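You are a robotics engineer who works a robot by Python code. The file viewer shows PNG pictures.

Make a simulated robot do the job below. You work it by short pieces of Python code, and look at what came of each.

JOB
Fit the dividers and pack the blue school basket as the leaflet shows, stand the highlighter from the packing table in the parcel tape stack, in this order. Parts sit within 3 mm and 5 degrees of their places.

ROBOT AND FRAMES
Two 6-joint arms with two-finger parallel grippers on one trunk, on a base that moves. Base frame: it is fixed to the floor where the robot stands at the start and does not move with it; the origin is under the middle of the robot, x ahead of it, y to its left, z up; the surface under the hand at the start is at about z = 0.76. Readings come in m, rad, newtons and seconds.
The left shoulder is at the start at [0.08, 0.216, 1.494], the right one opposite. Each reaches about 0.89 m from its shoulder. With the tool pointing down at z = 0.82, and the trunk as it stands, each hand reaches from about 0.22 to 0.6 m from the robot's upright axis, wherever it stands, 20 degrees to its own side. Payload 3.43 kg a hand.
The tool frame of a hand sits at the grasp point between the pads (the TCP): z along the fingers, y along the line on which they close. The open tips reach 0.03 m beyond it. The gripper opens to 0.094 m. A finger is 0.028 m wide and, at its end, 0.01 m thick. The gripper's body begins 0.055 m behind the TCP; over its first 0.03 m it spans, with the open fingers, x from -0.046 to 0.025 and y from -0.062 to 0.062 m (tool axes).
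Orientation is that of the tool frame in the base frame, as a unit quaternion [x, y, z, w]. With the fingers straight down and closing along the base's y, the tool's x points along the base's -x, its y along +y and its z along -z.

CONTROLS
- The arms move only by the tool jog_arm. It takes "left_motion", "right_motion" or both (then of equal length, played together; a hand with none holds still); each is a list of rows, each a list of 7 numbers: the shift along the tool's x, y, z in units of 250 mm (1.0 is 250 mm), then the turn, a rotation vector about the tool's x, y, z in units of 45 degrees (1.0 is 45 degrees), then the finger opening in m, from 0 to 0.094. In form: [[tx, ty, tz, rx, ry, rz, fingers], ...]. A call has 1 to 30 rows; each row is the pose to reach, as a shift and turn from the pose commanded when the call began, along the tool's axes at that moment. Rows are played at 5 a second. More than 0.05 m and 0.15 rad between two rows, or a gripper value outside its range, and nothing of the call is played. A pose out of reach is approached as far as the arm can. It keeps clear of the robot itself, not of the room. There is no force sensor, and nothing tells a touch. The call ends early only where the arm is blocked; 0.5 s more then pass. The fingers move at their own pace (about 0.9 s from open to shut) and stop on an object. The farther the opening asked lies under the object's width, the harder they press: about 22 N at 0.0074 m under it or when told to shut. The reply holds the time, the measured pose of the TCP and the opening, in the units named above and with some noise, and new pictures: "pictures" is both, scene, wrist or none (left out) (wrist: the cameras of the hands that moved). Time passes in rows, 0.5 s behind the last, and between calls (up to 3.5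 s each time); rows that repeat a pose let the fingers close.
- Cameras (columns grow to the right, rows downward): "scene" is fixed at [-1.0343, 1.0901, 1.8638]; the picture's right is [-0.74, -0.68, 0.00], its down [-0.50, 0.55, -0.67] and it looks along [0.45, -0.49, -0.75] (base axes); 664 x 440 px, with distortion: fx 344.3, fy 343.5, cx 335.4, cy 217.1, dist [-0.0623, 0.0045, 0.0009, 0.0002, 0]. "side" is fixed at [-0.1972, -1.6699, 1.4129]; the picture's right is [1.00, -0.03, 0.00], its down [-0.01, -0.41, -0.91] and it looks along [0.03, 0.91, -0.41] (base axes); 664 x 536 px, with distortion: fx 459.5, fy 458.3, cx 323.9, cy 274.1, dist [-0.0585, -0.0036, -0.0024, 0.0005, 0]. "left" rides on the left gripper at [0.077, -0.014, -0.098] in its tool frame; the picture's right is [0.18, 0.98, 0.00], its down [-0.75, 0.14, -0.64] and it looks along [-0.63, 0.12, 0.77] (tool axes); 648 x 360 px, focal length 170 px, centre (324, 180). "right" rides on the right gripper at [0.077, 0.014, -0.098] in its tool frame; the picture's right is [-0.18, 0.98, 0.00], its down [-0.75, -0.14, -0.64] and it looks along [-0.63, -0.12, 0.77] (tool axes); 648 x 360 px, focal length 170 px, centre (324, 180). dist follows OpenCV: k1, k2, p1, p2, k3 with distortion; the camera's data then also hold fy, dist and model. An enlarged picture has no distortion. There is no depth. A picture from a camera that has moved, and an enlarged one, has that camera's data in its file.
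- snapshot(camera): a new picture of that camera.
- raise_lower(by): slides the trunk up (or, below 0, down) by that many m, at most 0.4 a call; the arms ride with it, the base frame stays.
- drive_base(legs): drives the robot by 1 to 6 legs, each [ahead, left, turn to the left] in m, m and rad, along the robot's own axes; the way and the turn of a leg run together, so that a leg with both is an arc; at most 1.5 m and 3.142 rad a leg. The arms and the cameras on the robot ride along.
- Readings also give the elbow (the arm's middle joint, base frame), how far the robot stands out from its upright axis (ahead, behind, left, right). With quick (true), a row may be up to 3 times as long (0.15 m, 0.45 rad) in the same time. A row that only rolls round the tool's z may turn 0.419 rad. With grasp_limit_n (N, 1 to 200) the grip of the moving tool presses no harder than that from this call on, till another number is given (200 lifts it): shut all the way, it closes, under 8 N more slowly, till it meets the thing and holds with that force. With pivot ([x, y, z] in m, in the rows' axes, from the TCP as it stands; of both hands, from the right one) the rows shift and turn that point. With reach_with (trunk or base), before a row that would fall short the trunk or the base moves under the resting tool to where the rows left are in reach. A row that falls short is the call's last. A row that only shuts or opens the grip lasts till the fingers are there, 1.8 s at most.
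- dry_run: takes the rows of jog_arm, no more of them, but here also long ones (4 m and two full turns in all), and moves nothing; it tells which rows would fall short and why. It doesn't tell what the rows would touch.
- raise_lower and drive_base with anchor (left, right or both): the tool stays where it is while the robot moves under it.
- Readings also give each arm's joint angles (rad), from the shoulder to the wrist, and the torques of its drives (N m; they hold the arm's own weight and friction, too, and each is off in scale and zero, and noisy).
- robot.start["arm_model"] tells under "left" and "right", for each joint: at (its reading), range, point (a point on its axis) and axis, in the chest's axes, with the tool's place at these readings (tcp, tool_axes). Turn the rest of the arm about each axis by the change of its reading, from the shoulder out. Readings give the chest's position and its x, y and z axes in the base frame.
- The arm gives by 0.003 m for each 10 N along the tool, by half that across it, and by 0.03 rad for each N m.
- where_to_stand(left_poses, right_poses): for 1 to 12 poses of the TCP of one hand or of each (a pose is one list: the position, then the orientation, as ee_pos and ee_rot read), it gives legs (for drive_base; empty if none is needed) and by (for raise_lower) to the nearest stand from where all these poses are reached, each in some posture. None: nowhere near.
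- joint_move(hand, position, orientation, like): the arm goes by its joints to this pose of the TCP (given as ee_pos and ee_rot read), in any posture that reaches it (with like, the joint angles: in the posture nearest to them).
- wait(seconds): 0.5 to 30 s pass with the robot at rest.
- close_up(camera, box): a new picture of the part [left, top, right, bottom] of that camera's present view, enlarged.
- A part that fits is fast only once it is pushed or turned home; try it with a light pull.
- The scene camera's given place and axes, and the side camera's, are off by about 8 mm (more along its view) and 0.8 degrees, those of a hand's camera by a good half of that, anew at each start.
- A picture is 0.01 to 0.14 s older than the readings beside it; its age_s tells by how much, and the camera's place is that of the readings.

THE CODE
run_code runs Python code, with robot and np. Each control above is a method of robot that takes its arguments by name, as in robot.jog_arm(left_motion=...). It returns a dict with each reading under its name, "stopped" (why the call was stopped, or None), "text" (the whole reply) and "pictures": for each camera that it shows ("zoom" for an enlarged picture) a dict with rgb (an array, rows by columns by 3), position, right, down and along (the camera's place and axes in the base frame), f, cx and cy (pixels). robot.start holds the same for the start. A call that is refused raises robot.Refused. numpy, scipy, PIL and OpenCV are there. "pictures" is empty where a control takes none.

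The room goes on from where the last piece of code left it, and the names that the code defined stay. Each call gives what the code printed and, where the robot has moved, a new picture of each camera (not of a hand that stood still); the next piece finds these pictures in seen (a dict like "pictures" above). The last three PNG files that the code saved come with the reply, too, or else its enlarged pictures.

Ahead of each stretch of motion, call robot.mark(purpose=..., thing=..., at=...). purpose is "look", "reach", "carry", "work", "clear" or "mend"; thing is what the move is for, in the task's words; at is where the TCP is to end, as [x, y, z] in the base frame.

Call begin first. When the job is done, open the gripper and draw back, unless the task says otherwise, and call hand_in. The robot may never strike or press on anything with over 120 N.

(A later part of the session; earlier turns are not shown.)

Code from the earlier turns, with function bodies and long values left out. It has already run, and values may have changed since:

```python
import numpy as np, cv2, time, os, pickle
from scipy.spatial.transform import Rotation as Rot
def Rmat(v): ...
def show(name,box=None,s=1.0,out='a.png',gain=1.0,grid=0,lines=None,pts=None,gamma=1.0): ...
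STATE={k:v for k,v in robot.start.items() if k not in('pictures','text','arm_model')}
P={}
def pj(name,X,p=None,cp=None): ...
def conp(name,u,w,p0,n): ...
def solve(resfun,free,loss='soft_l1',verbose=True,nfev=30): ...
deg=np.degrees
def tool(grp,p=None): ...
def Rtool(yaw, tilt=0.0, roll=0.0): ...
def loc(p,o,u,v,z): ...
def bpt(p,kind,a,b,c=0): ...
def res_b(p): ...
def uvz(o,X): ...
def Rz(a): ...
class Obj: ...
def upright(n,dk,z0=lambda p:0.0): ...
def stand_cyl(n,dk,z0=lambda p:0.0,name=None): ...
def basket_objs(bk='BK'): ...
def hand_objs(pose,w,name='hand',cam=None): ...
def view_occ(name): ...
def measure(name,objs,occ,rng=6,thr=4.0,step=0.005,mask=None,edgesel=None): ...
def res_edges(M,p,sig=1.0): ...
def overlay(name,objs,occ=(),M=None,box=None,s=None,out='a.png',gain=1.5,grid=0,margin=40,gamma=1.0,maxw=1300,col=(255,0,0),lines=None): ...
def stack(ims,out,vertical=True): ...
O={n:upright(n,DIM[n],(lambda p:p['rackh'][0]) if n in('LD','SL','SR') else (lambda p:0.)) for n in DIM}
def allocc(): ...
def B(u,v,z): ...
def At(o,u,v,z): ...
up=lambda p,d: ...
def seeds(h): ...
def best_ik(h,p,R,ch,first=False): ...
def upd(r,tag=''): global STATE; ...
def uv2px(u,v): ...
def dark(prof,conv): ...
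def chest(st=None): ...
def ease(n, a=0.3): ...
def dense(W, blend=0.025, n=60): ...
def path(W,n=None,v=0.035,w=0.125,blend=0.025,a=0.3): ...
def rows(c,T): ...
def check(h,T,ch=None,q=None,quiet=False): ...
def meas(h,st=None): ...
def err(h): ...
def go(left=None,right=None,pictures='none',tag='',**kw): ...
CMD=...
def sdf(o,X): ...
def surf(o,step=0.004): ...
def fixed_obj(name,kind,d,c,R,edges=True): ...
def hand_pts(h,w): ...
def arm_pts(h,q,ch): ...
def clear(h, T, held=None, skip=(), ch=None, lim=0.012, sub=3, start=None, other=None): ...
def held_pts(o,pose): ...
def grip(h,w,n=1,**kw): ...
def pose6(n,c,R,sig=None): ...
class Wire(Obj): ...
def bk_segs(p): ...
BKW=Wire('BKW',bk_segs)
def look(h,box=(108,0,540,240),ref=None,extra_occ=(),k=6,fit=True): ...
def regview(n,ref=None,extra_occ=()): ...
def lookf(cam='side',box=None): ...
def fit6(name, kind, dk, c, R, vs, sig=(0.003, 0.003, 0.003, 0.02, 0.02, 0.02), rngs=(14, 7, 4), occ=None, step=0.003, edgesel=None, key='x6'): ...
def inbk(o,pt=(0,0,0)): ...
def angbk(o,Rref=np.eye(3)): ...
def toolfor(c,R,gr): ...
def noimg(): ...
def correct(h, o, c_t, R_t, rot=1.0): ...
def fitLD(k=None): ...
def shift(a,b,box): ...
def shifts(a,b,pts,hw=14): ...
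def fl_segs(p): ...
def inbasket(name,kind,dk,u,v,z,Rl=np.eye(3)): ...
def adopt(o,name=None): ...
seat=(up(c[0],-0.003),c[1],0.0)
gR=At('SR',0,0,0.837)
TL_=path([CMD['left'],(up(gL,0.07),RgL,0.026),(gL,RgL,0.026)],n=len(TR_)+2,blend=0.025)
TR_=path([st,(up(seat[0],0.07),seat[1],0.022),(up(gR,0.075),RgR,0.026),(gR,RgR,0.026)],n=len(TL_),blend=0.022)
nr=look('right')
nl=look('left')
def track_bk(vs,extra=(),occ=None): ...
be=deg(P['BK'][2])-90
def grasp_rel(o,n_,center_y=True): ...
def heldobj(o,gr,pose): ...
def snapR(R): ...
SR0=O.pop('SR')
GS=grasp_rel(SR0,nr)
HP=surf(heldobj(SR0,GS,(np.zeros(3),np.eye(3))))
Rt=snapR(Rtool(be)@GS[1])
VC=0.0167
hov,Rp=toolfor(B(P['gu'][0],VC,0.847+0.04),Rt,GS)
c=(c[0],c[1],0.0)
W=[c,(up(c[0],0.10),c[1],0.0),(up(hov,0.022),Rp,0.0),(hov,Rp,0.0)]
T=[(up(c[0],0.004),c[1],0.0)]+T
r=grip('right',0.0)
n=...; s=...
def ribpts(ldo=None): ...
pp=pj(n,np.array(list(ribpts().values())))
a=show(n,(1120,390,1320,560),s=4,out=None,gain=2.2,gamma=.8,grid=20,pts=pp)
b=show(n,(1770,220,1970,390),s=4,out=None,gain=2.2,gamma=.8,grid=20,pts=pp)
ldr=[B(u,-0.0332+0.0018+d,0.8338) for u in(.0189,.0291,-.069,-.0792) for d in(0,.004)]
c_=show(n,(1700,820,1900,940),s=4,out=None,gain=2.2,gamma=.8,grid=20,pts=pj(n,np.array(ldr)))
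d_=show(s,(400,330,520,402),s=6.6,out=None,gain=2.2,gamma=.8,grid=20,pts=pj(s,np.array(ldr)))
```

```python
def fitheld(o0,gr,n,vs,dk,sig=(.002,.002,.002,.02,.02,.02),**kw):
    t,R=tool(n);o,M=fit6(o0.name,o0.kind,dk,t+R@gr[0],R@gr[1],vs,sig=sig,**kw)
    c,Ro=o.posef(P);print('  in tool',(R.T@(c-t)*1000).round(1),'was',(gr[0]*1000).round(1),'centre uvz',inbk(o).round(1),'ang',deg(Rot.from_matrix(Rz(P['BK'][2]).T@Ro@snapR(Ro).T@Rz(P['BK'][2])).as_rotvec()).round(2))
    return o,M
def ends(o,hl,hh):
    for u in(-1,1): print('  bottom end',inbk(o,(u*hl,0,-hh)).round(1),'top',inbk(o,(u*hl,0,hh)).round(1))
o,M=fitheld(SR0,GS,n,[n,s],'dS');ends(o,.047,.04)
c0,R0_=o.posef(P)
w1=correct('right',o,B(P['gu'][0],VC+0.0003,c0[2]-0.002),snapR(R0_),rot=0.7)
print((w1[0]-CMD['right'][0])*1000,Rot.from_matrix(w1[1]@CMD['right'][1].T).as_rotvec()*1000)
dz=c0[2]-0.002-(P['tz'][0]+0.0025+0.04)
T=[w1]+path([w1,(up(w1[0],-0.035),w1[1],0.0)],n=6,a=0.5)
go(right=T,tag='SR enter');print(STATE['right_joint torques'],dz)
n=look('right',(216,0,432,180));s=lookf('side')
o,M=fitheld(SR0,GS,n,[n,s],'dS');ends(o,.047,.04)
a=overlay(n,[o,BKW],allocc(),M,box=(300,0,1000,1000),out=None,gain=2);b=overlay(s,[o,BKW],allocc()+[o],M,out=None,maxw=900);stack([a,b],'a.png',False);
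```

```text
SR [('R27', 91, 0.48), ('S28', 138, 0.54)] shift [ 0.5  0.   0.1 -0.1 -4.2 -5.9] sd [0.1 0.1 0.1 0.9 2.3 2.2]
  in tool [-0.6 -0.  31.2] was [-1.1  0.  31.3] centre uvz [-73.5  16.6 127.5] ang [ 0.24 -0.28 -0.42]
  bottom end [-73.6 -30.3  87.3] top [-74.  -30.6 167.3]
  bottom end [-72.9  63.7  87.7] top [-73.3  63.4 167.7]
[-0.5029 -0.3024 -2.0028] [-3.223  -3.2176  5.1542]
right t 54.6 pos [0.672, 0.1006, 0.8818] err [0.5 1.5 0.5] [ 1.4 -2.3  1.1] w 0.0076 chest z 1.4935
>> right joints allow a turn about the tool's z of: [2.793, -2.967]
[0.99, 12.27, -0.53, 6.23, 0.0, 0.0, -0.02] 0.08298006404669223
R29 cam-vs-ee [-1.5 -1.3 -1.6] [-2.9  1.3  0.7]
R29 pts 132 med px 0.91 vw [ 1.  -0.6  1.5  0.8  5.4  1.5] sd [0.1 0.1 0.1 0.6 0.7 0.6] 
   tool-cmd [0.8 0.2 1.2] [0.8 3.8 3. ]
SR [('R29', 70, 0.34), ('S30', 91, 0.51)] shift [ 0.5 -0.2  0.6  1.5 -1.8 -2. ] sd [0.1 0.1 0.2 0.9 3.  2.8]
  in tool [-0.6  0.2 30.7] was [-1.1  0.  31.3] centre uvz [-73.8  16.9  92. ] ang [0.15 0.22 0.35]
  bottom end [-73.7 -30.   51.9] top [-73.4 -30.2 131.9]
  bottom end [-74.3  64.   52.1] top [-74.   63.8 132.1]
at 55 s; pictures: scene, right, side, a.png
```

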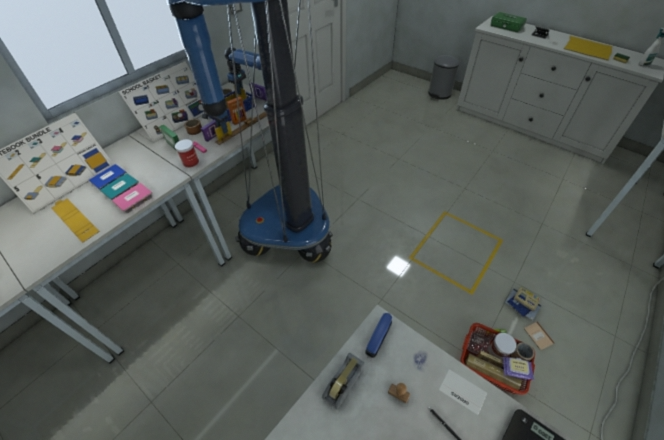

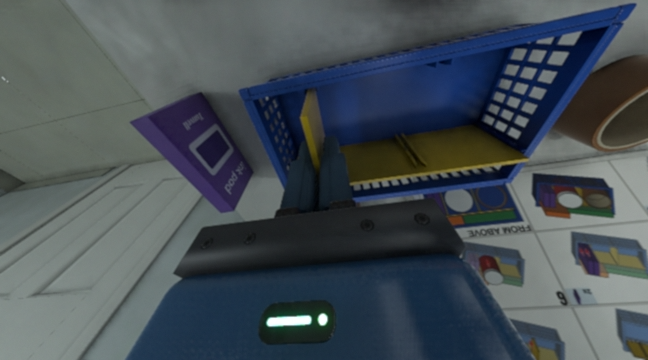

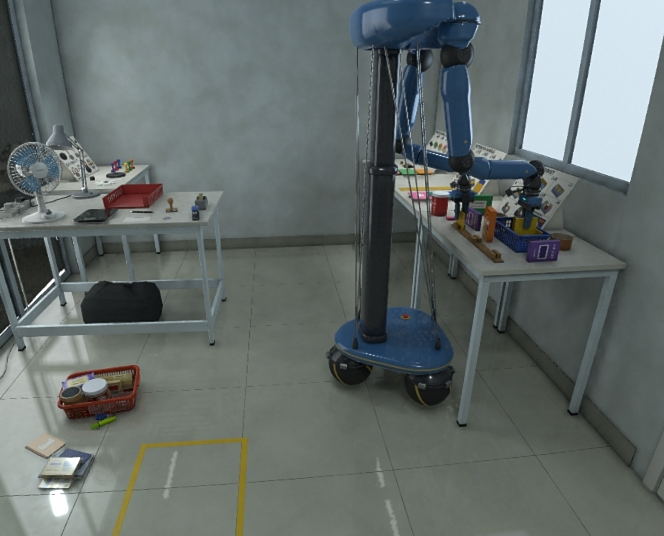

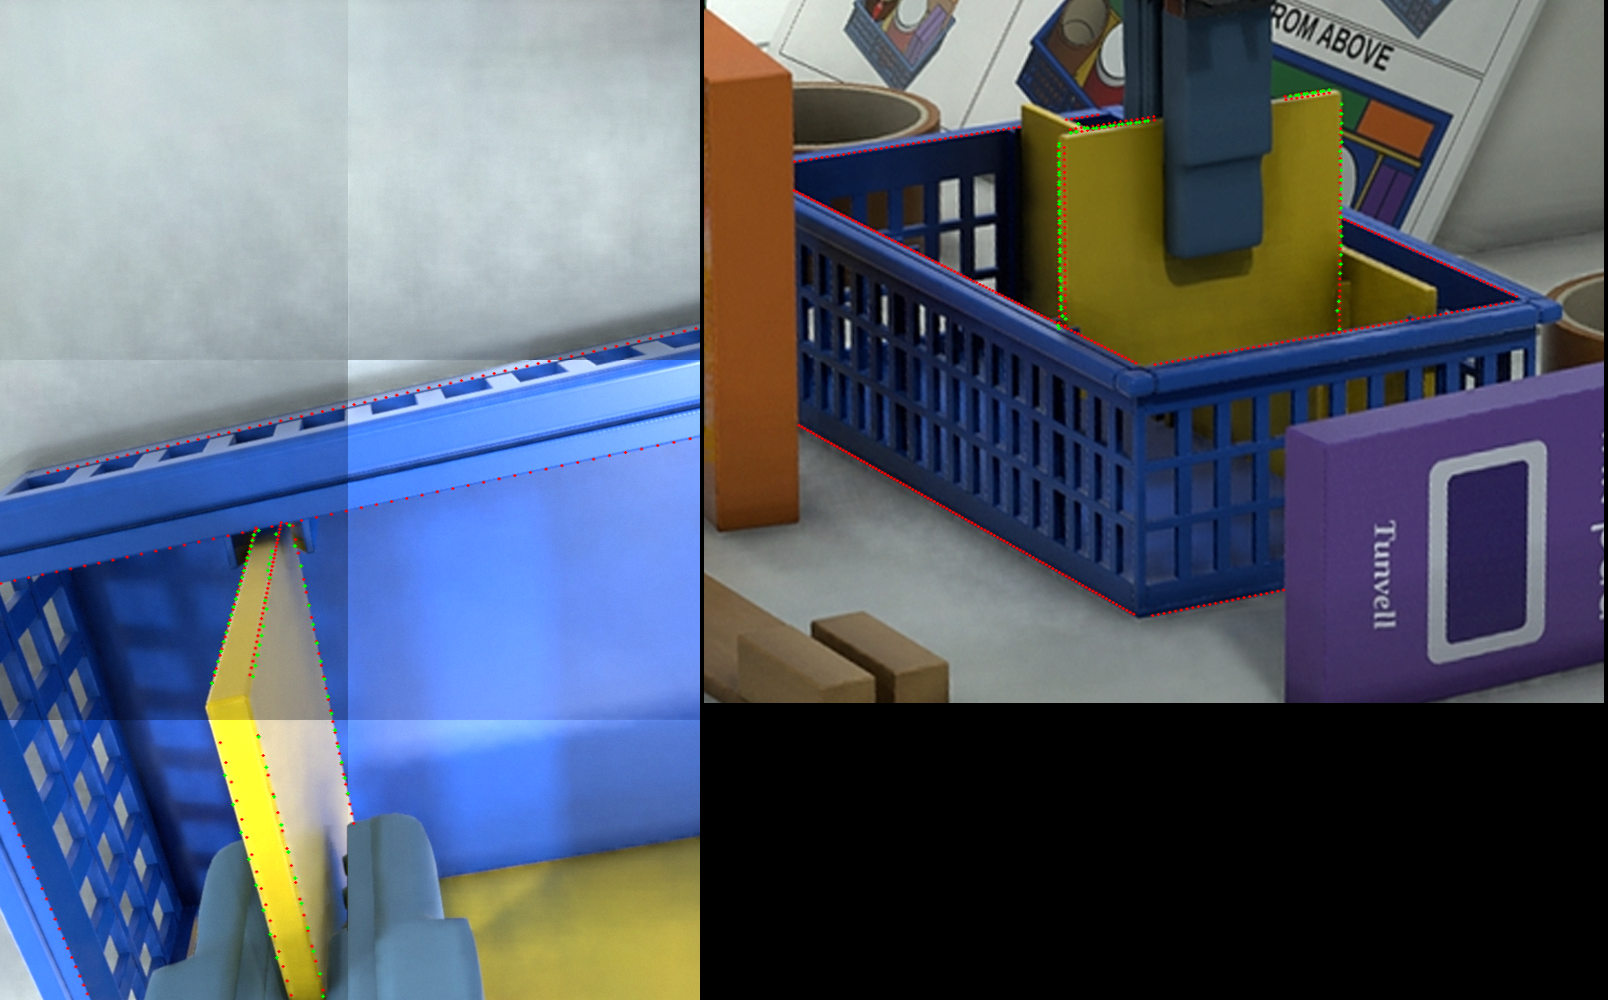

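```python
c=CMD['right'];zc=c[0][2]-0.0492
robot.mark(purpose='work',thing='short divider',at=[float(c[0][0]),float(c[0][1]),float(zc)])
go(right=path([c,(np.r_[c[0][:2],zc-0.009],c[1],0.0)],n=8,a=0.5),tag='SR press');print(STATE['right_joint torques'])
s1=lookf('side')
c=CMD['right']
go(right=path([c,(np.r_[c[0][:2],zc+0.002],c[1],0.0)],n=3,a=0.5),tag='SR pull');print(STATE['right_joint torques'])
s2=lookf('side')
PTS={'rim NR':B(-.125,.068,.833),'rim FR':B(-.125,-.07,.833),'LD topR':B(-.121,-.033,.843),'SR top':B(-.074,.045,.843),'finger':B(-.085,.017,.85)}
shifts(s1,s2,PTS,hw=10)
SRin=inbasket('SR','box','dS',P['gu'][0],VC,0.0425,Rz(np.pi/2))
stack([overlay(s1,[SRin,O['LD']],allocc(),box=(280,240,560,420),out=None),show(s2,(280,240,560,420),s=1300/280,out=None,gain=1.5)],'a.png');
```

```text
right t 56.5 pos [0.6723, 0.0998, 0.8326] err [0.8 0.7 9.5] [-0.4 -6.4  3.1] w 0.0076 chest z 1.4943
>> right joints allow a turn about the tool's z of: [2.793, -2.967]
[0.65, 4.88, -0.04, -0.11, 0.0, 0.65, 0.02]
right t 57.3 pos [0.6725, 0.0995, 0.8344] err [1.  0.4 0.3] [ 1.3 -0.3  3.1] w 0.0076 chest z 1.4929
>> right joints allow a turn about the tool's z of: [2.793, -2.967]
[0.73, 12.49, -0.28, 5.4, -0.04, -0.1, 0.03]
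   rim NR (0.24, -0.12, 0.964)
   rim FR (0.05, -0.13, 0.99)
   LD topR (1.0, -0.06, 0.99)
   SR top (1.37, -0.85, 0.982)
   finger (0.03, -1.0, 0.863)
at 57 s; pictures: scene, right, side, a.png
```

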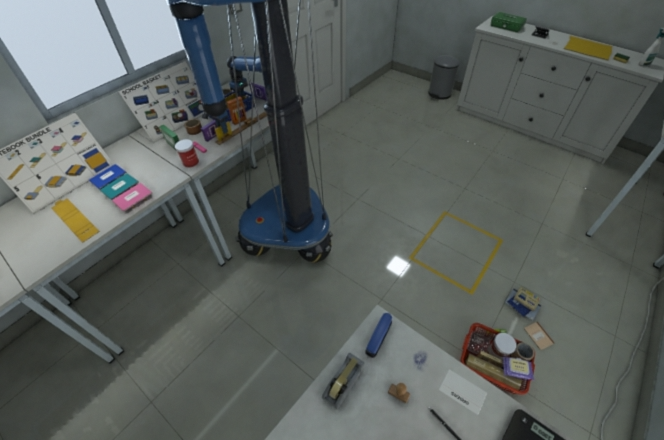

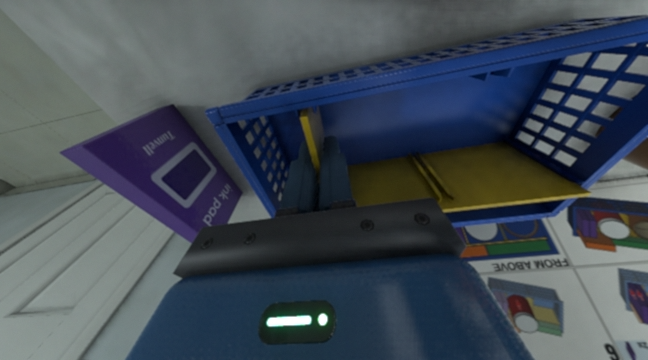

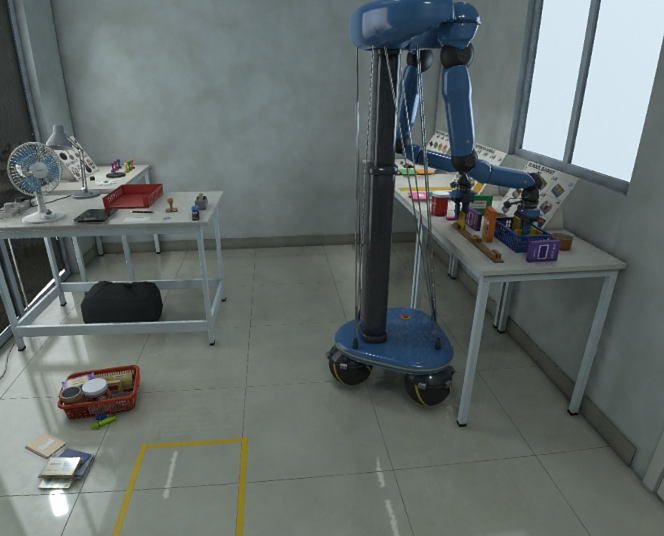

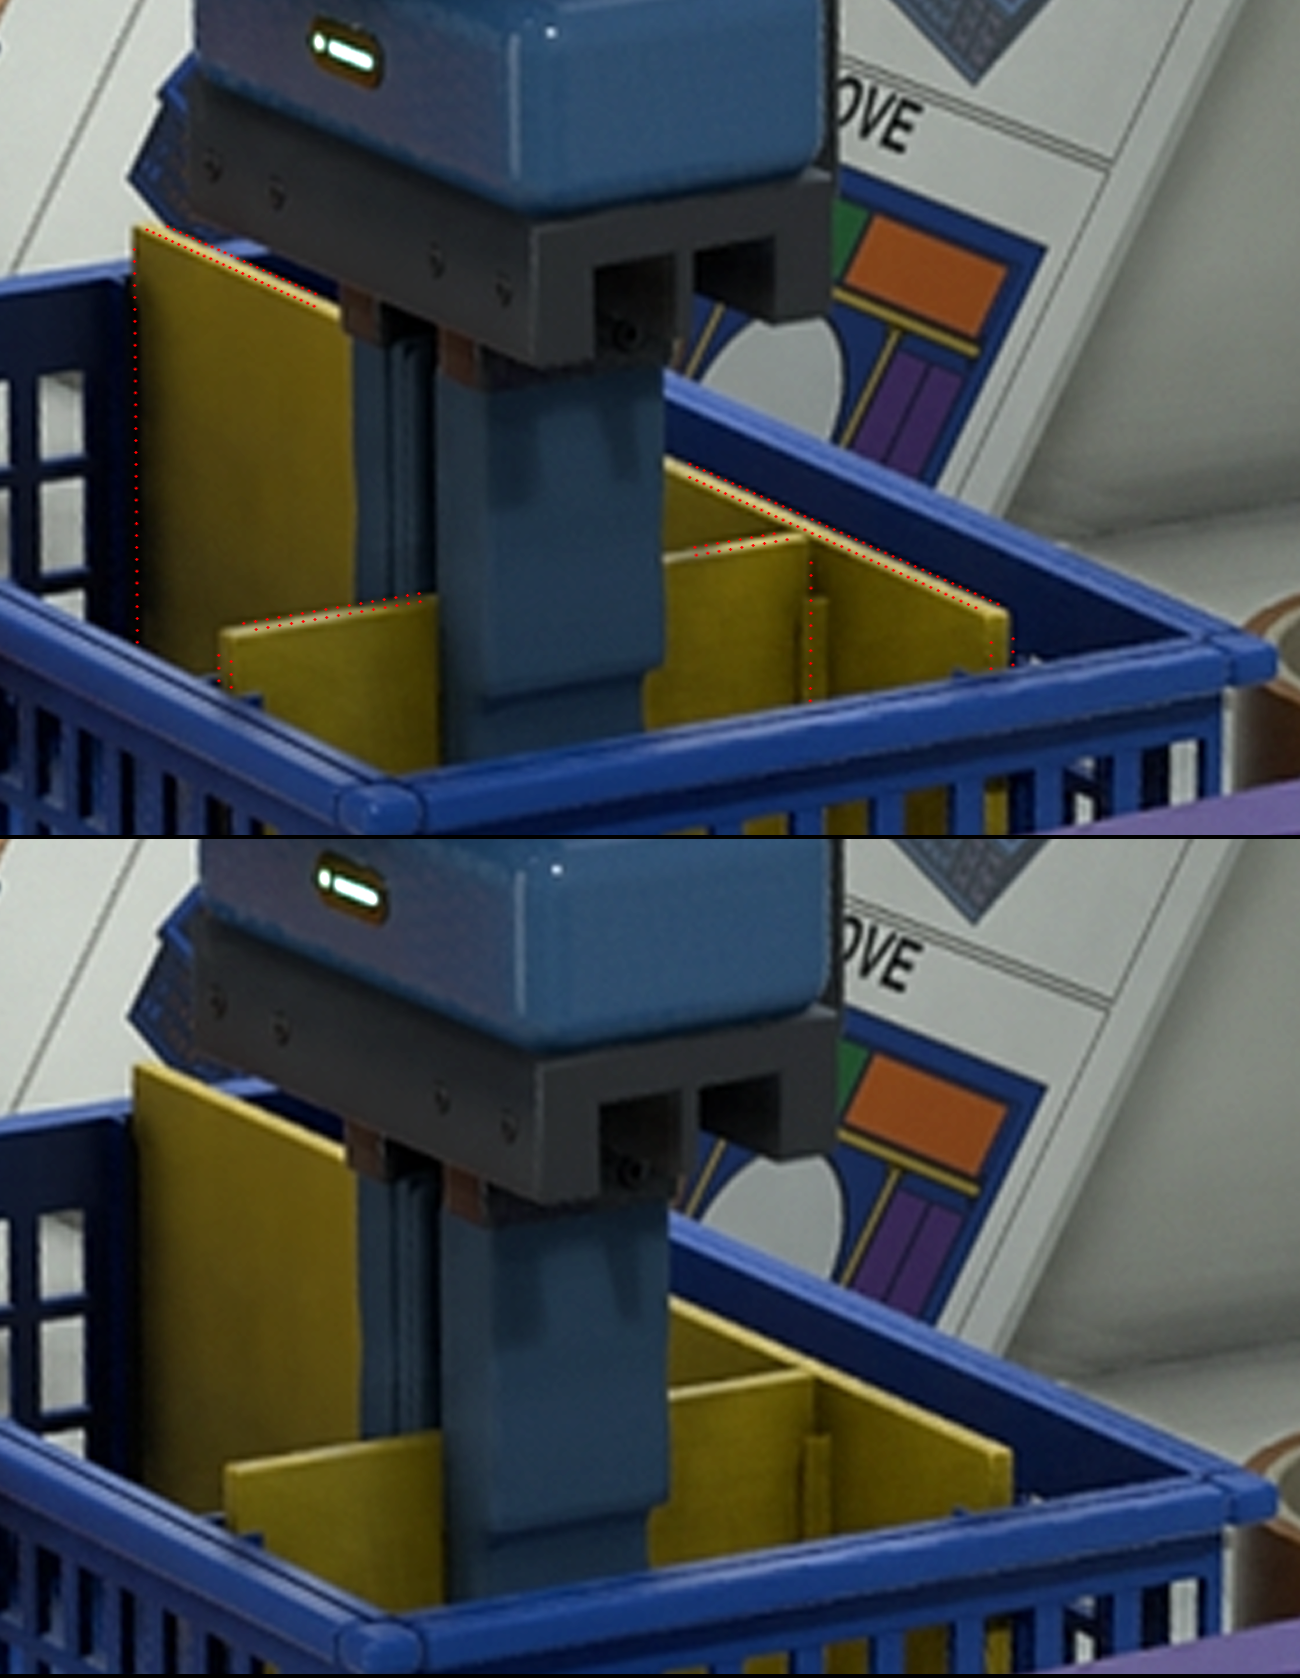

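```python
O['SR']=SRin
c=CMD['right'];seat=(up(c[0],-0.0012),c[1],0.0)
st=(seat[0],seat[1],0.02)
yP=deg(P['PB'][2])
waitR=(np.array([0.585,0.035,0.975]),Rtool(yP),0.046)
SL0=O.pop('SL');GL=grasp_rel(SL0,nl);HP=surf(heldobj(SL0,GL,(np.zeros(3),np.eye(3))))
Rt=snapR(Rtool(be)@GL[1])
hov,Rp=toolfor(B(P['gu'][1],VC,0.847+0.04),Rt,GL)
c=CMD['left'];cL=(c[0]+[0.0012,0,0],c[1],0.0)
W=[cL,(up(cL[0],0.10),cL[1],0.0),(np.array([0.635,0.31,0.94]),Rtool(-22),0.0),(up(hov,0.02),Rp,0.0),(hov,Rp,0.0)]
TL_=[(up(cL[0],0.004),cL[1],0.0)]+path(W,blend=0.02,a=0.35,v=0.032)
TR_=path([st,(up(seat[0],0.075),seat[1],0.024),waitR],blend=0.025,a=0.3)
clear('left',TL_,held=HP,start=cL,other=waitR,lim=0.02);clear('right',TR_,start=st)
print(len(TL_),len(TR_));print(np.array([t[0] for t in TL_]).round(3)[::2])
```

```text
left 19 rows; joint margin 0.28 ik err 0.0000 max step 0.19 end [-39  22  67   0 -89  39]
   {('held', 'RK'): (-0.4, 0.3), ('held', 'blk'): (-10.7, 0.7), ('held', 'table'): (5.0, 0.3), ('held', 'LD'): (4.8, 19.0), ('held', 'wl'): (12.6, 19.0), ('held', 'rl'): (12.6, 19.0)}
right 14 rows; joint margin 0.16 ik err 0.0000 max step 0.16 end [   6  -11  116    0 -106  -87]
   {('finger', 'SR'): (8.2, 0.3)}
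19 14
[[0.487 0.362 0.841]
 [0.487 0.362 0.865]
 [0.487 0.362 0.916]
 [0.518 0.351 0.938]
 [0.554 0.338 0.938]
 [0.591 0.326 0.939]
 [0.627 0.311 0.94 ]
 [0.648 0.26  0.94 ]
 [0.66  0.211 0.94 ]
 [0.664 0.197 0.92 ]]
at 57 s; pictures: none, as the robot has not moved
```

```python
go(right=[seat],left=[(cL[0],cL[1],0.016)],tag='seat/centre')
robot.mark(purpose='reach',thing='second short divider',at=cL[0].tolist())
r=go(right=[st],left=[cL],tag='grips')
if 0.006<r['left_width']<0.01:
    robot.mark(purpose='carry',thing='second short divider',at=up(hov,-0.0845).tolist())
    go(left=TL_,right=TR_,tag='SL carry')
    n=look('left');nr=look('right');s=lookf('side')
    hobj=heldobj(SL0,GL,tool(n))
    M=track_bk([n,nr,s],extra=[hobj])
    o,M=fitheld(SL0,GL,n,[n,nr,s],'dS');ends(o,.047,.04)
    pp=np.array(list(ribpts().values()))
    a=overlay(n,[o,O['LD'],O['SR'],BKW],allocc(),M,box=(500,200,2100,1400),out='a.png',gain=2)
    overlay(nr,[o,O['LD'],O['SR'],BKW,O['PB']],allocc(),M,out='b.png')
    overlay(s,[o,O['LD'],O['SR'],BKW],allocc()+[o],M,out='c.png')
```

```text
left t 58.0 pos [0.4842, 0.3631, 0.8382] err [-2.3  1.1  1.2] [1.4 1.5 3.1] w 0.0161 chest z 1.4932
right t 58.0 pos [0.6703, 0.1002, 0.8337] err [-1.2  1.1  0.8] [-0.4 -6.4  3.1] w 0.0076 chest z 1.4932
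>> left joints allow a turn about the tool's z of: [1.92, -4.014]
>> right joints allow a turn about the tool's z of: [2.793, -2.967]
left t 59.0 pos [0.485, 0.3626, 0.838] err [-1.5  0.6  1. ] [1.4 1.5 3.1] w 0.0076 chest z 1.4932
right t 59.0 pos [0.672, 0.0994, 0.8329] err [ 0.5  0.3 -0. ] [-0.4 -6.4  3.1] w 0.0197 chest z 1.4932
>> left joints allow a turn about the tool's z of: [1.92, -4.014]
>> right joints allow a turn about the tool's z of: [2.793, -2.967]
left t 63.2 pos [0.6621, 0.1974, 0.9212] err [-1.9  0.4  1. ] [-3.8 -1.5  0.3] w 0.0076 chest z 1.4932
right t 63.2 pos [0.5839, 0.0354, 0.9749] err [-1.1  0.4 -0.1] [-0.1 -2.8 -1.6] w 0.0456 chest z 1.4932
>> left joints allow a turn about the tool's z of: [3.665, -2.269]
>> right joints allow a turn about the tool's z of: [4.538, -1.396]
L33 cam-vs-ee [ 1.  -1.9 -0.7] [1.5 3.9 0.9]
L33 pts 779 med px 0.53 vw [-0.3 -0.7  0.   2.1 -0.7 -0.2] sd [0.  0.  0.  0.2 0.3 0.1] 
   tool-cmd [-1.7 -1.2  0.7] [-0.9 -0.2  0.5]
R34 cam-vs-ee [-0.5  0.6  0.7] [-2.1  1.5 -2.5]
R34 pts 517 med px 0.57 vw [ 0.5 -0.8 -0.   2.  -0.5  0.2] sd [0.1 0.1 0.1 0.6 0.5 0.3] 
   tool-cmd [-0.9 -0.1  0.2] [ 0.8 -2.6 -2.7]
BK [ 683.8  174.3 1650.3] moved [-0.  -0.2 -0.3] sd [0.  0.  0.3] [('L33', 168, 0.63), ('R34', 146, 0.69), ('S35', 167, 0.22)]
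SL [('L33', 90, 0.59), ('R34', 29, 0.38), ('S35', 94, 0.54)] shift [ 0.9  0.3  0.8 -1.3 -1.7 -6.7] sd [0.1 0.1 0.1 0.9 3.  1.9]
  in tool [-0.5 -0.3 32.4] was [-1.4  0.  33.2] centre uvz [ 22.7  19.4 128.7] ang [ 0.07 -0.04 -0.33]
  bottom end [ 22.4 -27.6  88.6] top [ 22.4 -27.7 168.6]
  bottom end [23.  66.4 88.7] top [ 22.9  66.3 168.7]
at 63 s; pictures: scene, right, left, side, a.png, b.png, c.png
```

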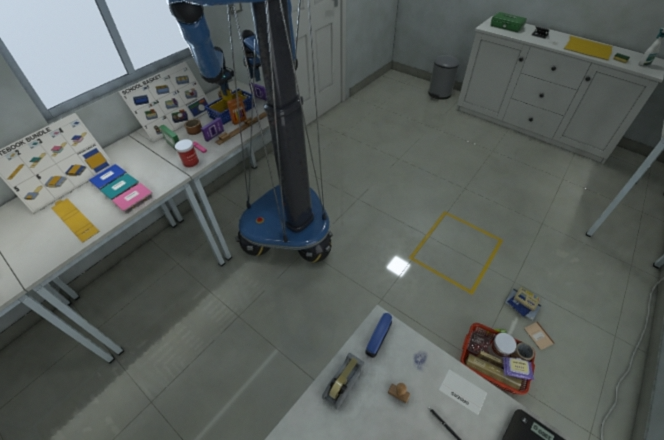

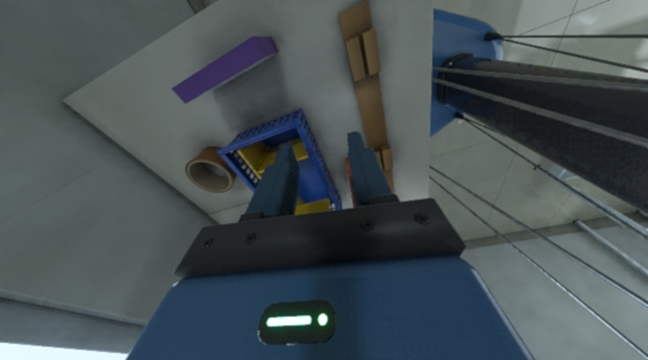

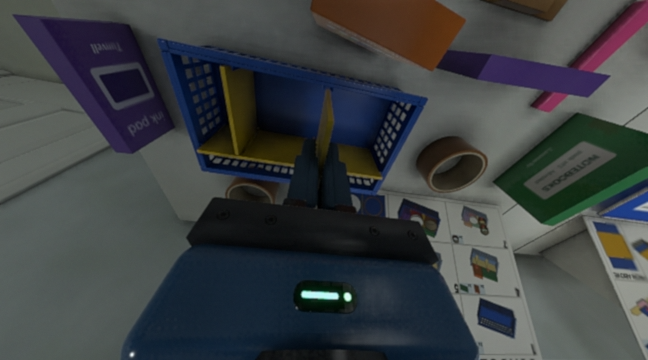

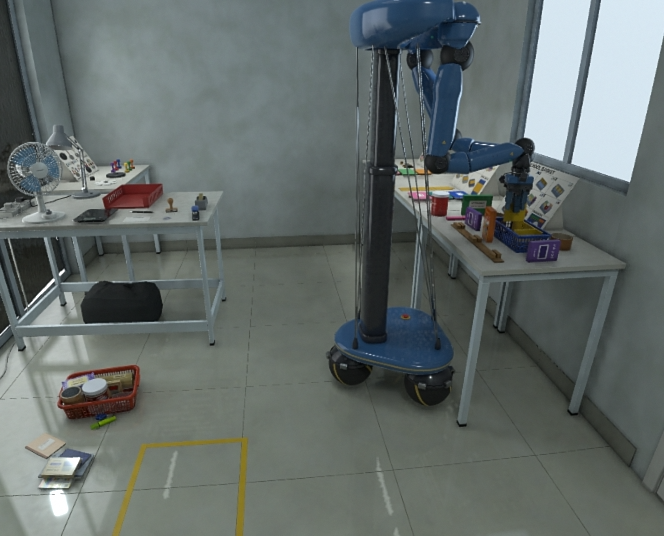

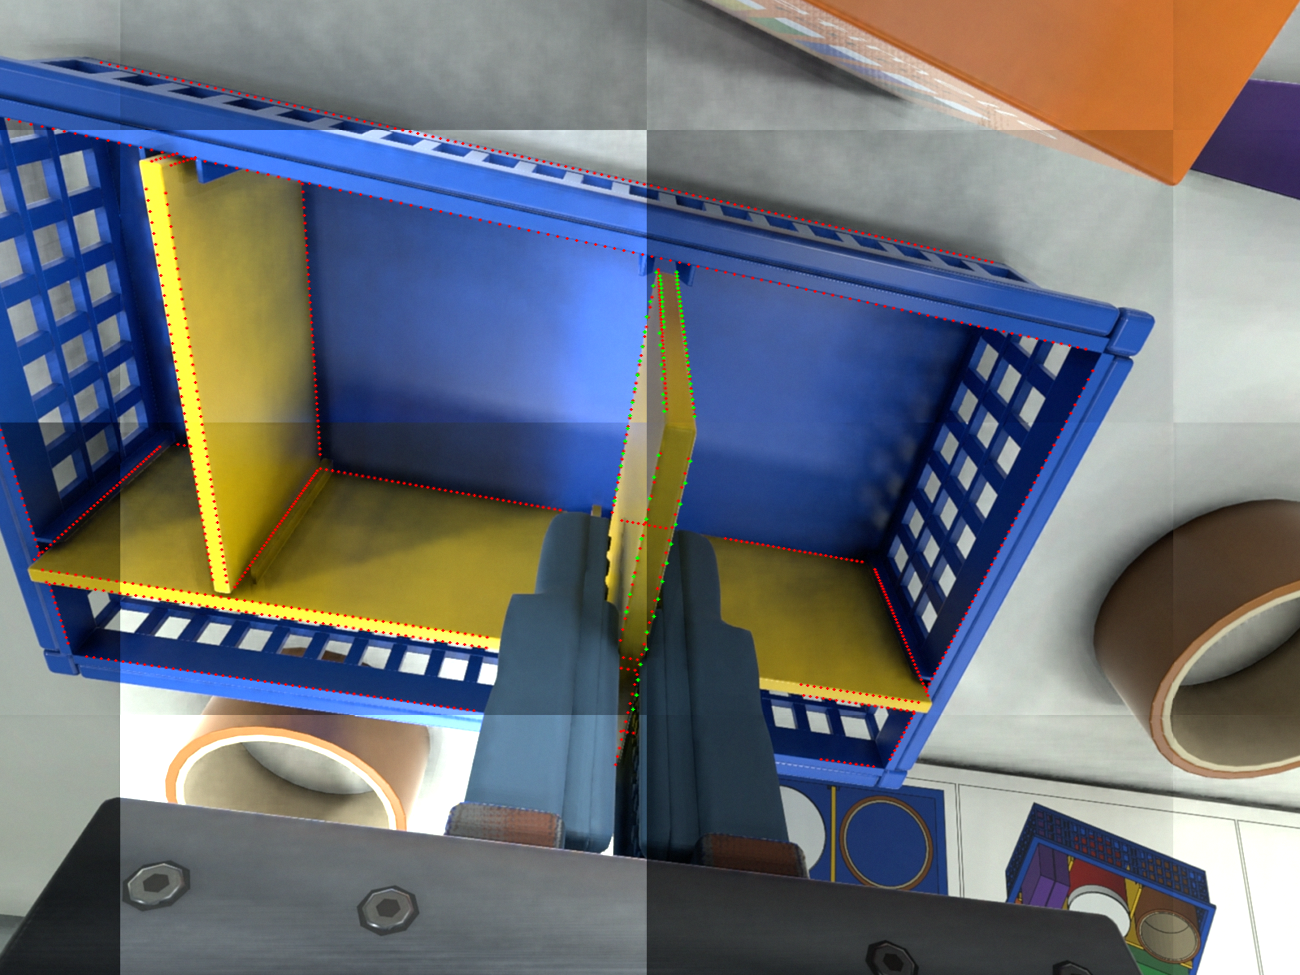

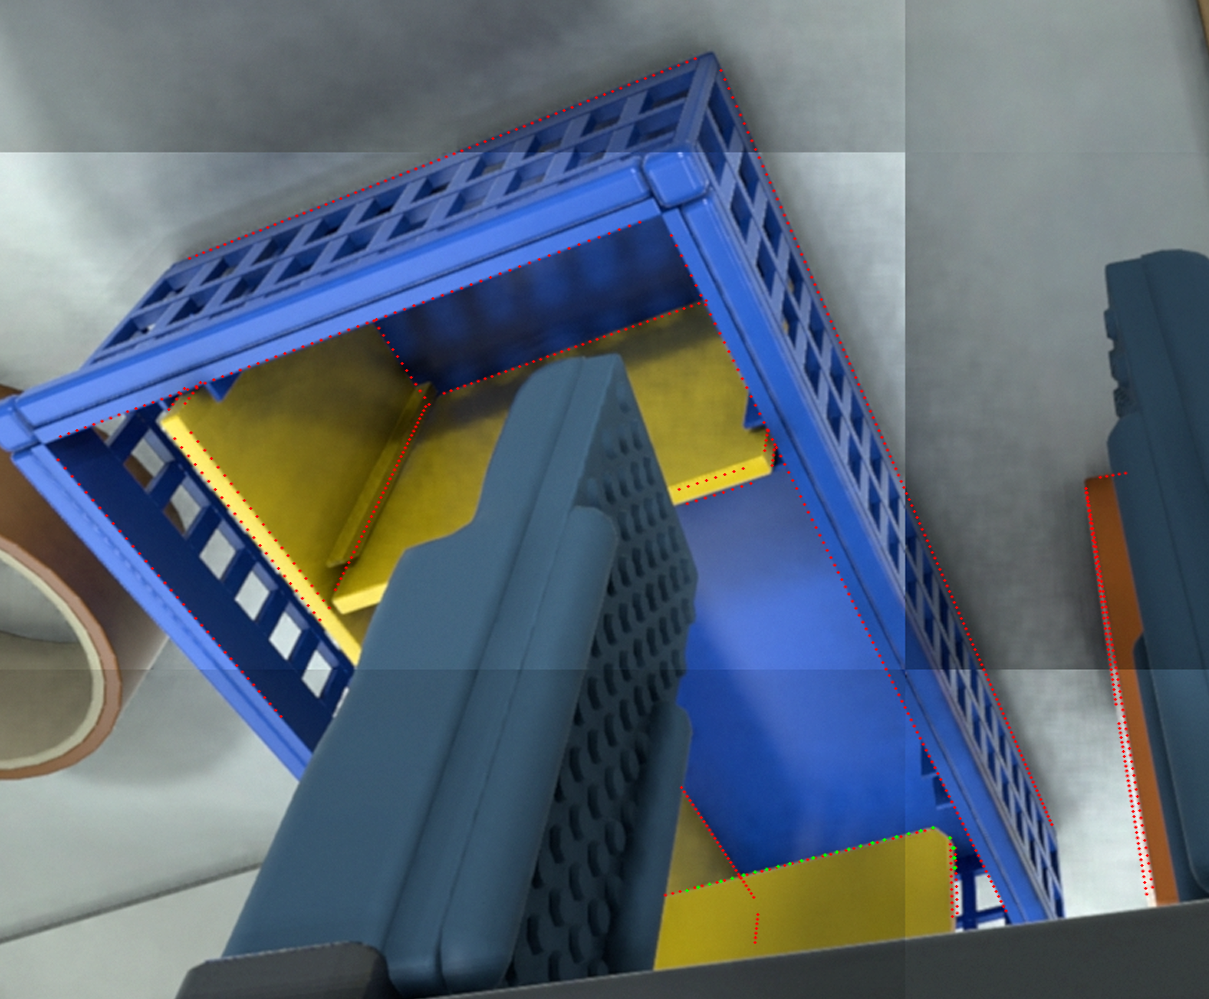

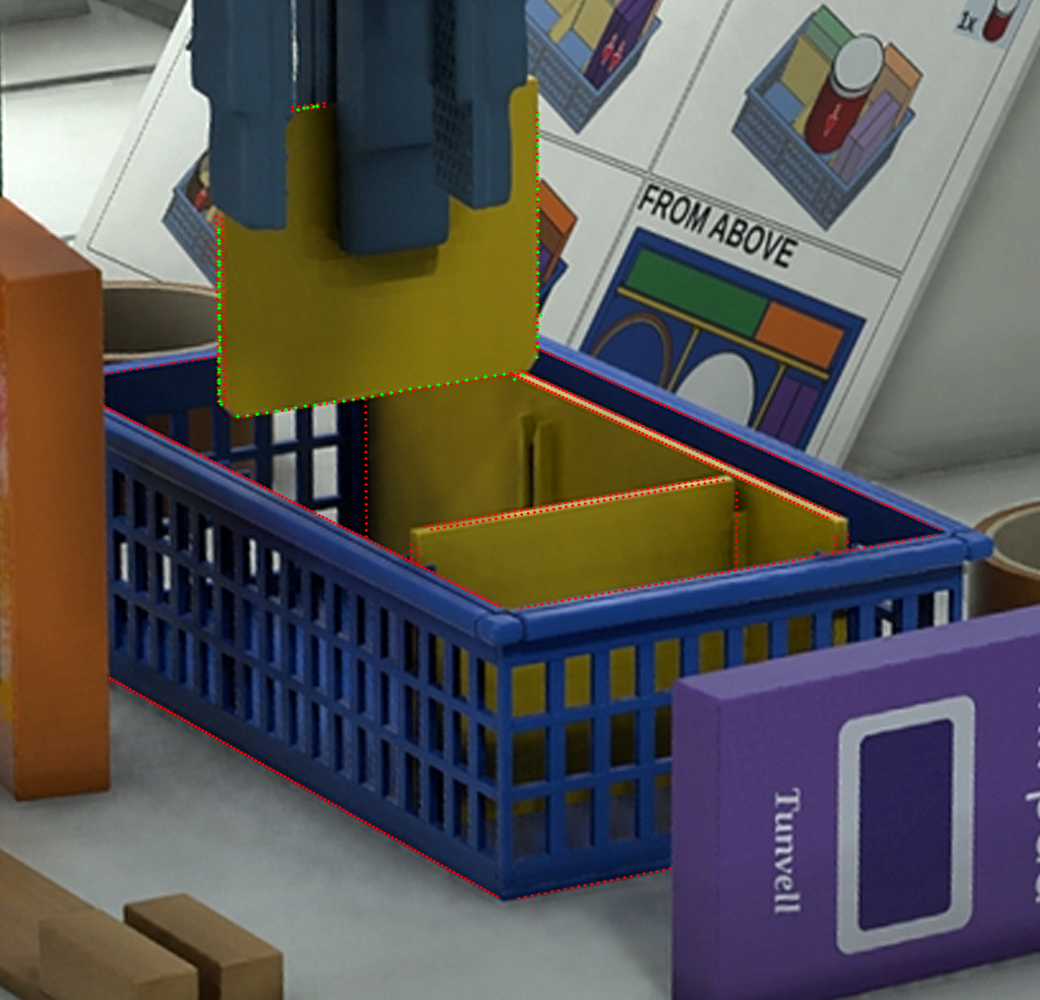

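```python
c0,R0_=o.posef(P)
w1=correct('left',o,B(0.0238,VC,c0[2]-0.002),snapR(R0_),rot=0.7)
print((w1[0]-CMD['left'][0])*1000,Rot.from_matrix(w1[1]@CMD['left'][1].T).as_rotvec()*1000)
dz=c0[2]-0.002-(P['tz'][0]+0.0025+0.04);zc=w1[0][2]-dz
T=[w1]+path([w1,(up(w1[0],-0.03),w1[1],0.0)],n=5,a=0.5)
clear('left',T+[(np.r_[w1[0][:2],zc],w1[1],0.0)],lim=0.025)
go(left=T,tag='SL enter');print(STATE['left_joint torques'],dz)
n=look('left',(108,0,540,240));s=lookf('side')
o,M=fitheld(SL0,GL,n,[n,s],'dS');ends(o,.047,.04)
a=overlay(n,[o,BKW],allocc(),M,box=(1000,200,1700,1200),out=None,gain=2);b=overlay(s,[o,BKW],allocc()+[o],M,out=None,maxw=900);stack([a,b],'a.png',False);
```

```text
[ 2.5282  1.3524 -1.9996] [-0.4477 -0.8808  4.0384]
left 7 rows; joint margin 0.47 ik err 0.0000 max step 0.34 end [-39  29  39   0 -68  39]
   {('body', 'PB'): (20.1, 7.0)}
left t 64.6 pos [0.6652, 0.1989, 0.8878] err [-1.4  0.6 -0.4] [-1.4 -0.5 -3.8] w 0.0076 chest z 1.4932
>> left joints allow a turn about the tool's z of: [3.665, -2.269]
[-0.81, 16.26, 0.43, 8.47, 0.06, 0.05, 0.1] 0.08416142648029967
L36 cam-vs-ee [ 0.6 -1.8 -0.5] [-1.   3.8 -0.3]
L36 pts 642 med px 0.68 vw [ 0.1 -0.1  1.2  1.6  0.1 -0.7] sd [0.  0.  0.  0.2 0.3 0.1] 
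   tool-cmd [-0.9 -0.4  0.6] [-0.2  1.5 -4.7]
SL [('L36', 90, 0.85), ('S37', 101, 0.59)] shift [  0.9   0.1   1.    4.7 -13.9   1.9] sd [0.1 0.1 0.2 0.9 3.9 1.9]
  in tool [-0.5 -0.1 32.1] was [-1.4  0.  33.2] centre uvz [24.8 15.9 96.8] ang [0.83 0.31 0.09]
  bottom end [ 24.7 -30.5  56.1] top [ 25.1 -31.7 136.1]
  bottom end [24.5 63.5 57.5] top [ 25.   62.3 137.5]
at 65 s; pictures: scene, left, side, a.png
```

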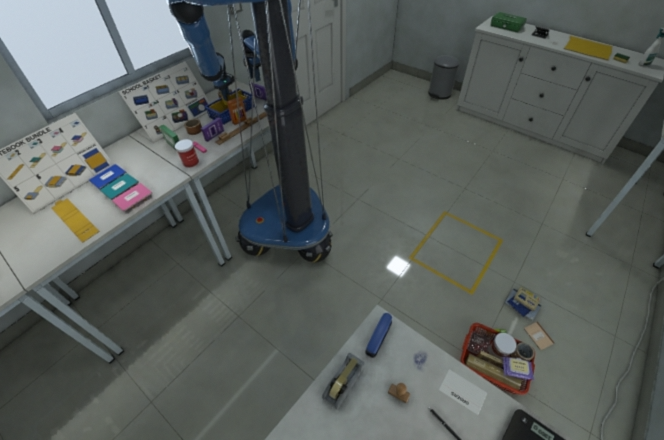

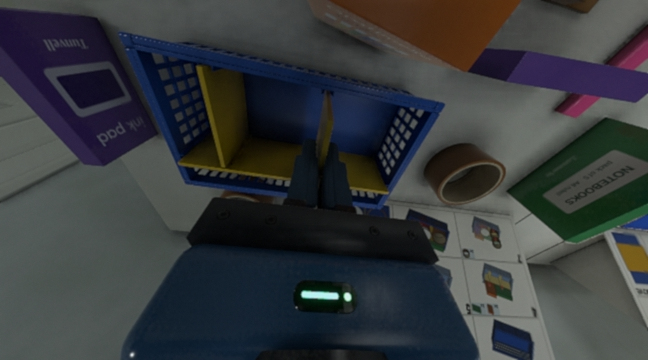

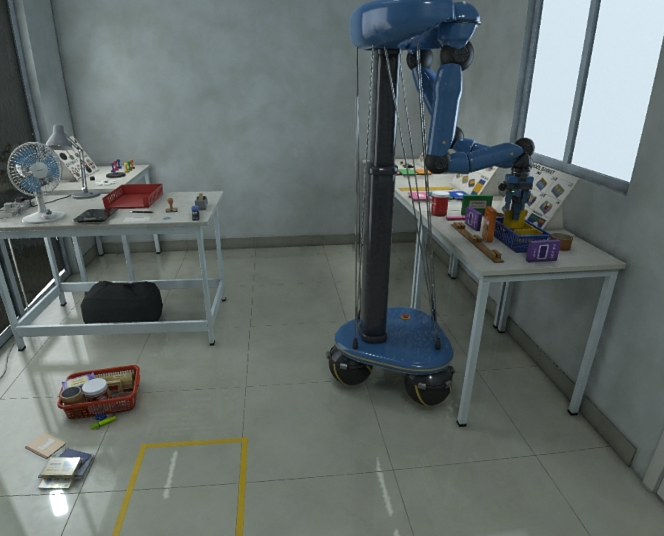

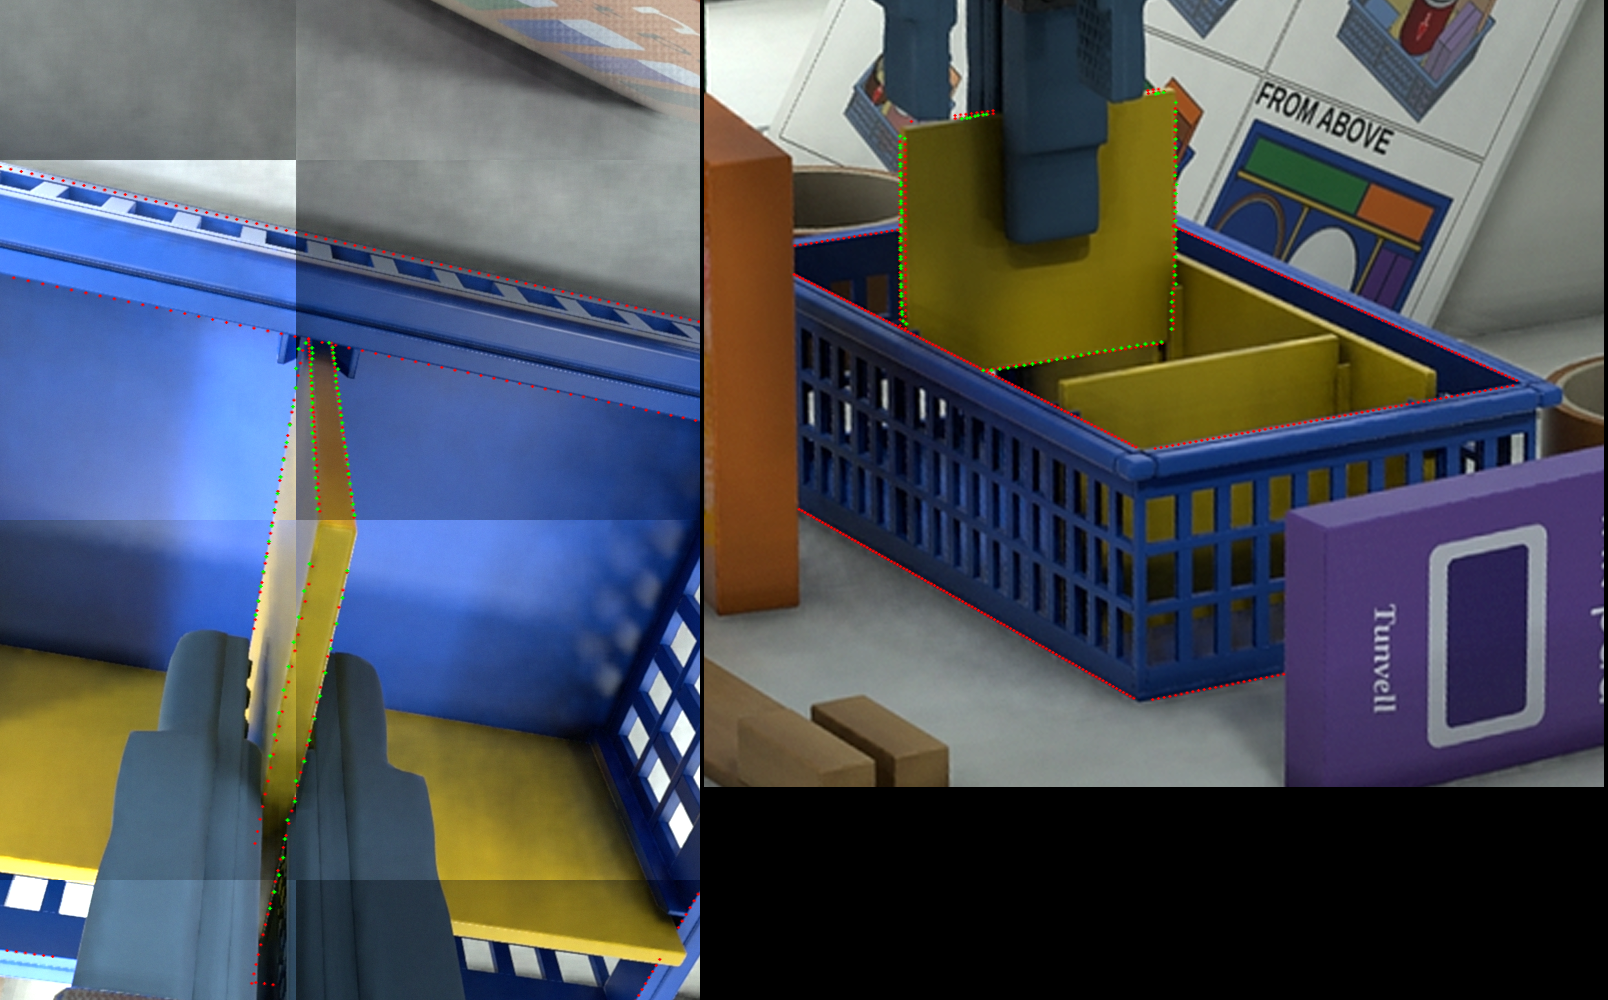

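```python
c=CMD['left']
robot.mark(purpose='work',thing='second short divider',at=[float(c[0][0]),float(c[0][1]),float(zc)])
xy=c[0][:2]+[-0.0006,-0.0004]
go(left=path([c,(np.r_[xy,zc-0.008],c[1],0.0)],n=8,a=0.5),tag='SL press');print(STATE['left_joint torques'])
s=lookf('side')
O['SL']=inbasket('SL','box','dS',0.0238,VC,0.0425,Rz(np.pi/2))
overlay(s,[O['SL'],O['SR'],O['LD']],allocc(),box=(230,240,540,420),out='a.png')
# where the pads' strips begin
t,R=tool('R4')
for u,w in((513,955),(716,920)):
    X=conp('R4',u,w,t+R@[0.014,0,0],R[:,0]);print('strip end',R.T@(X-t)*1000)
def clear2(TL,TR,hl=None,hr=None,ch=None):
    ch=ch or chest();n=max(len(TL),len(TR));TL=TL+[TL[-1]]*(n-len(TL));TR=TR+[TR[-1]]*(n-len(TR))
    QL=check('left',TL,ch,quiet=True);QR=check('right',TR,ch,quiet=True);out=[]
    from scipy.spatial import cKDTree
    for i in range(n):
        S=[]
        for h,T,Q,hd in(('left',TL,QL,hl),('right',TR,QR,hr)):
            X=np.vstack(list(hand_pts(h,T[i][2]))+([hd] if hd is not None else []))[::3];S.append((T[i][0]+X@T[i][1].T,arm_pts(h,Q[i],ch)))
        d=[cKDTree(S[0][0]).query(S[1][0])[0].min(),cKDTree(S[0][0]).query(S[1][1])[0].min()-.055,cKDTree(S[1][0]).query(S[0][1])[0].min()-.055,cKDTree(S[0][1]).query(S[1][1])[0].min()-.11]
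        out.append(int(min(d)*1000))
    print('between the arms, mm:',out)
seat=(np.r_[xy,zc-0.0008],c[1],0.0);st=(seat[0],seat[1],0.02)
gN=At('NB',0,0,0.8748)+[0.001,0.0005,0];RN=Rtool(deg(P['NB'][2]))
gP=At('PB',0,0,0.889);RP=Rtool(yP)
TL_=path([st,(up(seat[0],0.075),seat[1],0.024),(up(gN,0.062),RN,0.046),(gN,RN,0.046)],blend=0.025,v=0.04)
TR_=path([CMD['right'],(up(gP,0.07),RP,0.046),(gP,RP,0.046)],blend=0.025)
TR_=[CMD['right']]*(len(TL_)-len(TR_))+TR_
clear('left',TL_,start=st);clear('right',TR_,other=TL_[-1]);clear2(TL_,TR_)
```

```text
left t 66.7 pos [0.6653, 0.1968, 0.8345] err [-0.7 -1.1  8.5] [-3.3 -2.6 -3.8] w 0.0076 chest z 1.4937
>> left joints allow a turn about the tool's z of: [3.665, -2.269]
[-0.4, 9.94, 0.37, 3.32, -0.14, 1.23, 0.13]
strip end [ 14.     -11.3738   1.6969]
strip end [14.     12.514   1.8823]
left 14 rows; joint margin 0.31 ik err 0.0000 max step 0.20 end [ 13   7  79   0 -86 -18]
   {('finger', 'SL'): (7.5, 0.3), ('finger', 'NB'): (9.8, 13.7)}
right 14 rows; joint margin 0.17 ik err 0.0000 max step 0.13 end [-27  -7  97   0 -90 -53]
   {('finger', 'PB'): (10.2, 12.3)}
between the arms, mm: [72, 72, 84, 123, 164, 206, 233, 244, 247, 244, 237, 231, 231, 231]
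at 67 s; pictures: scene, left, side, a.png
```

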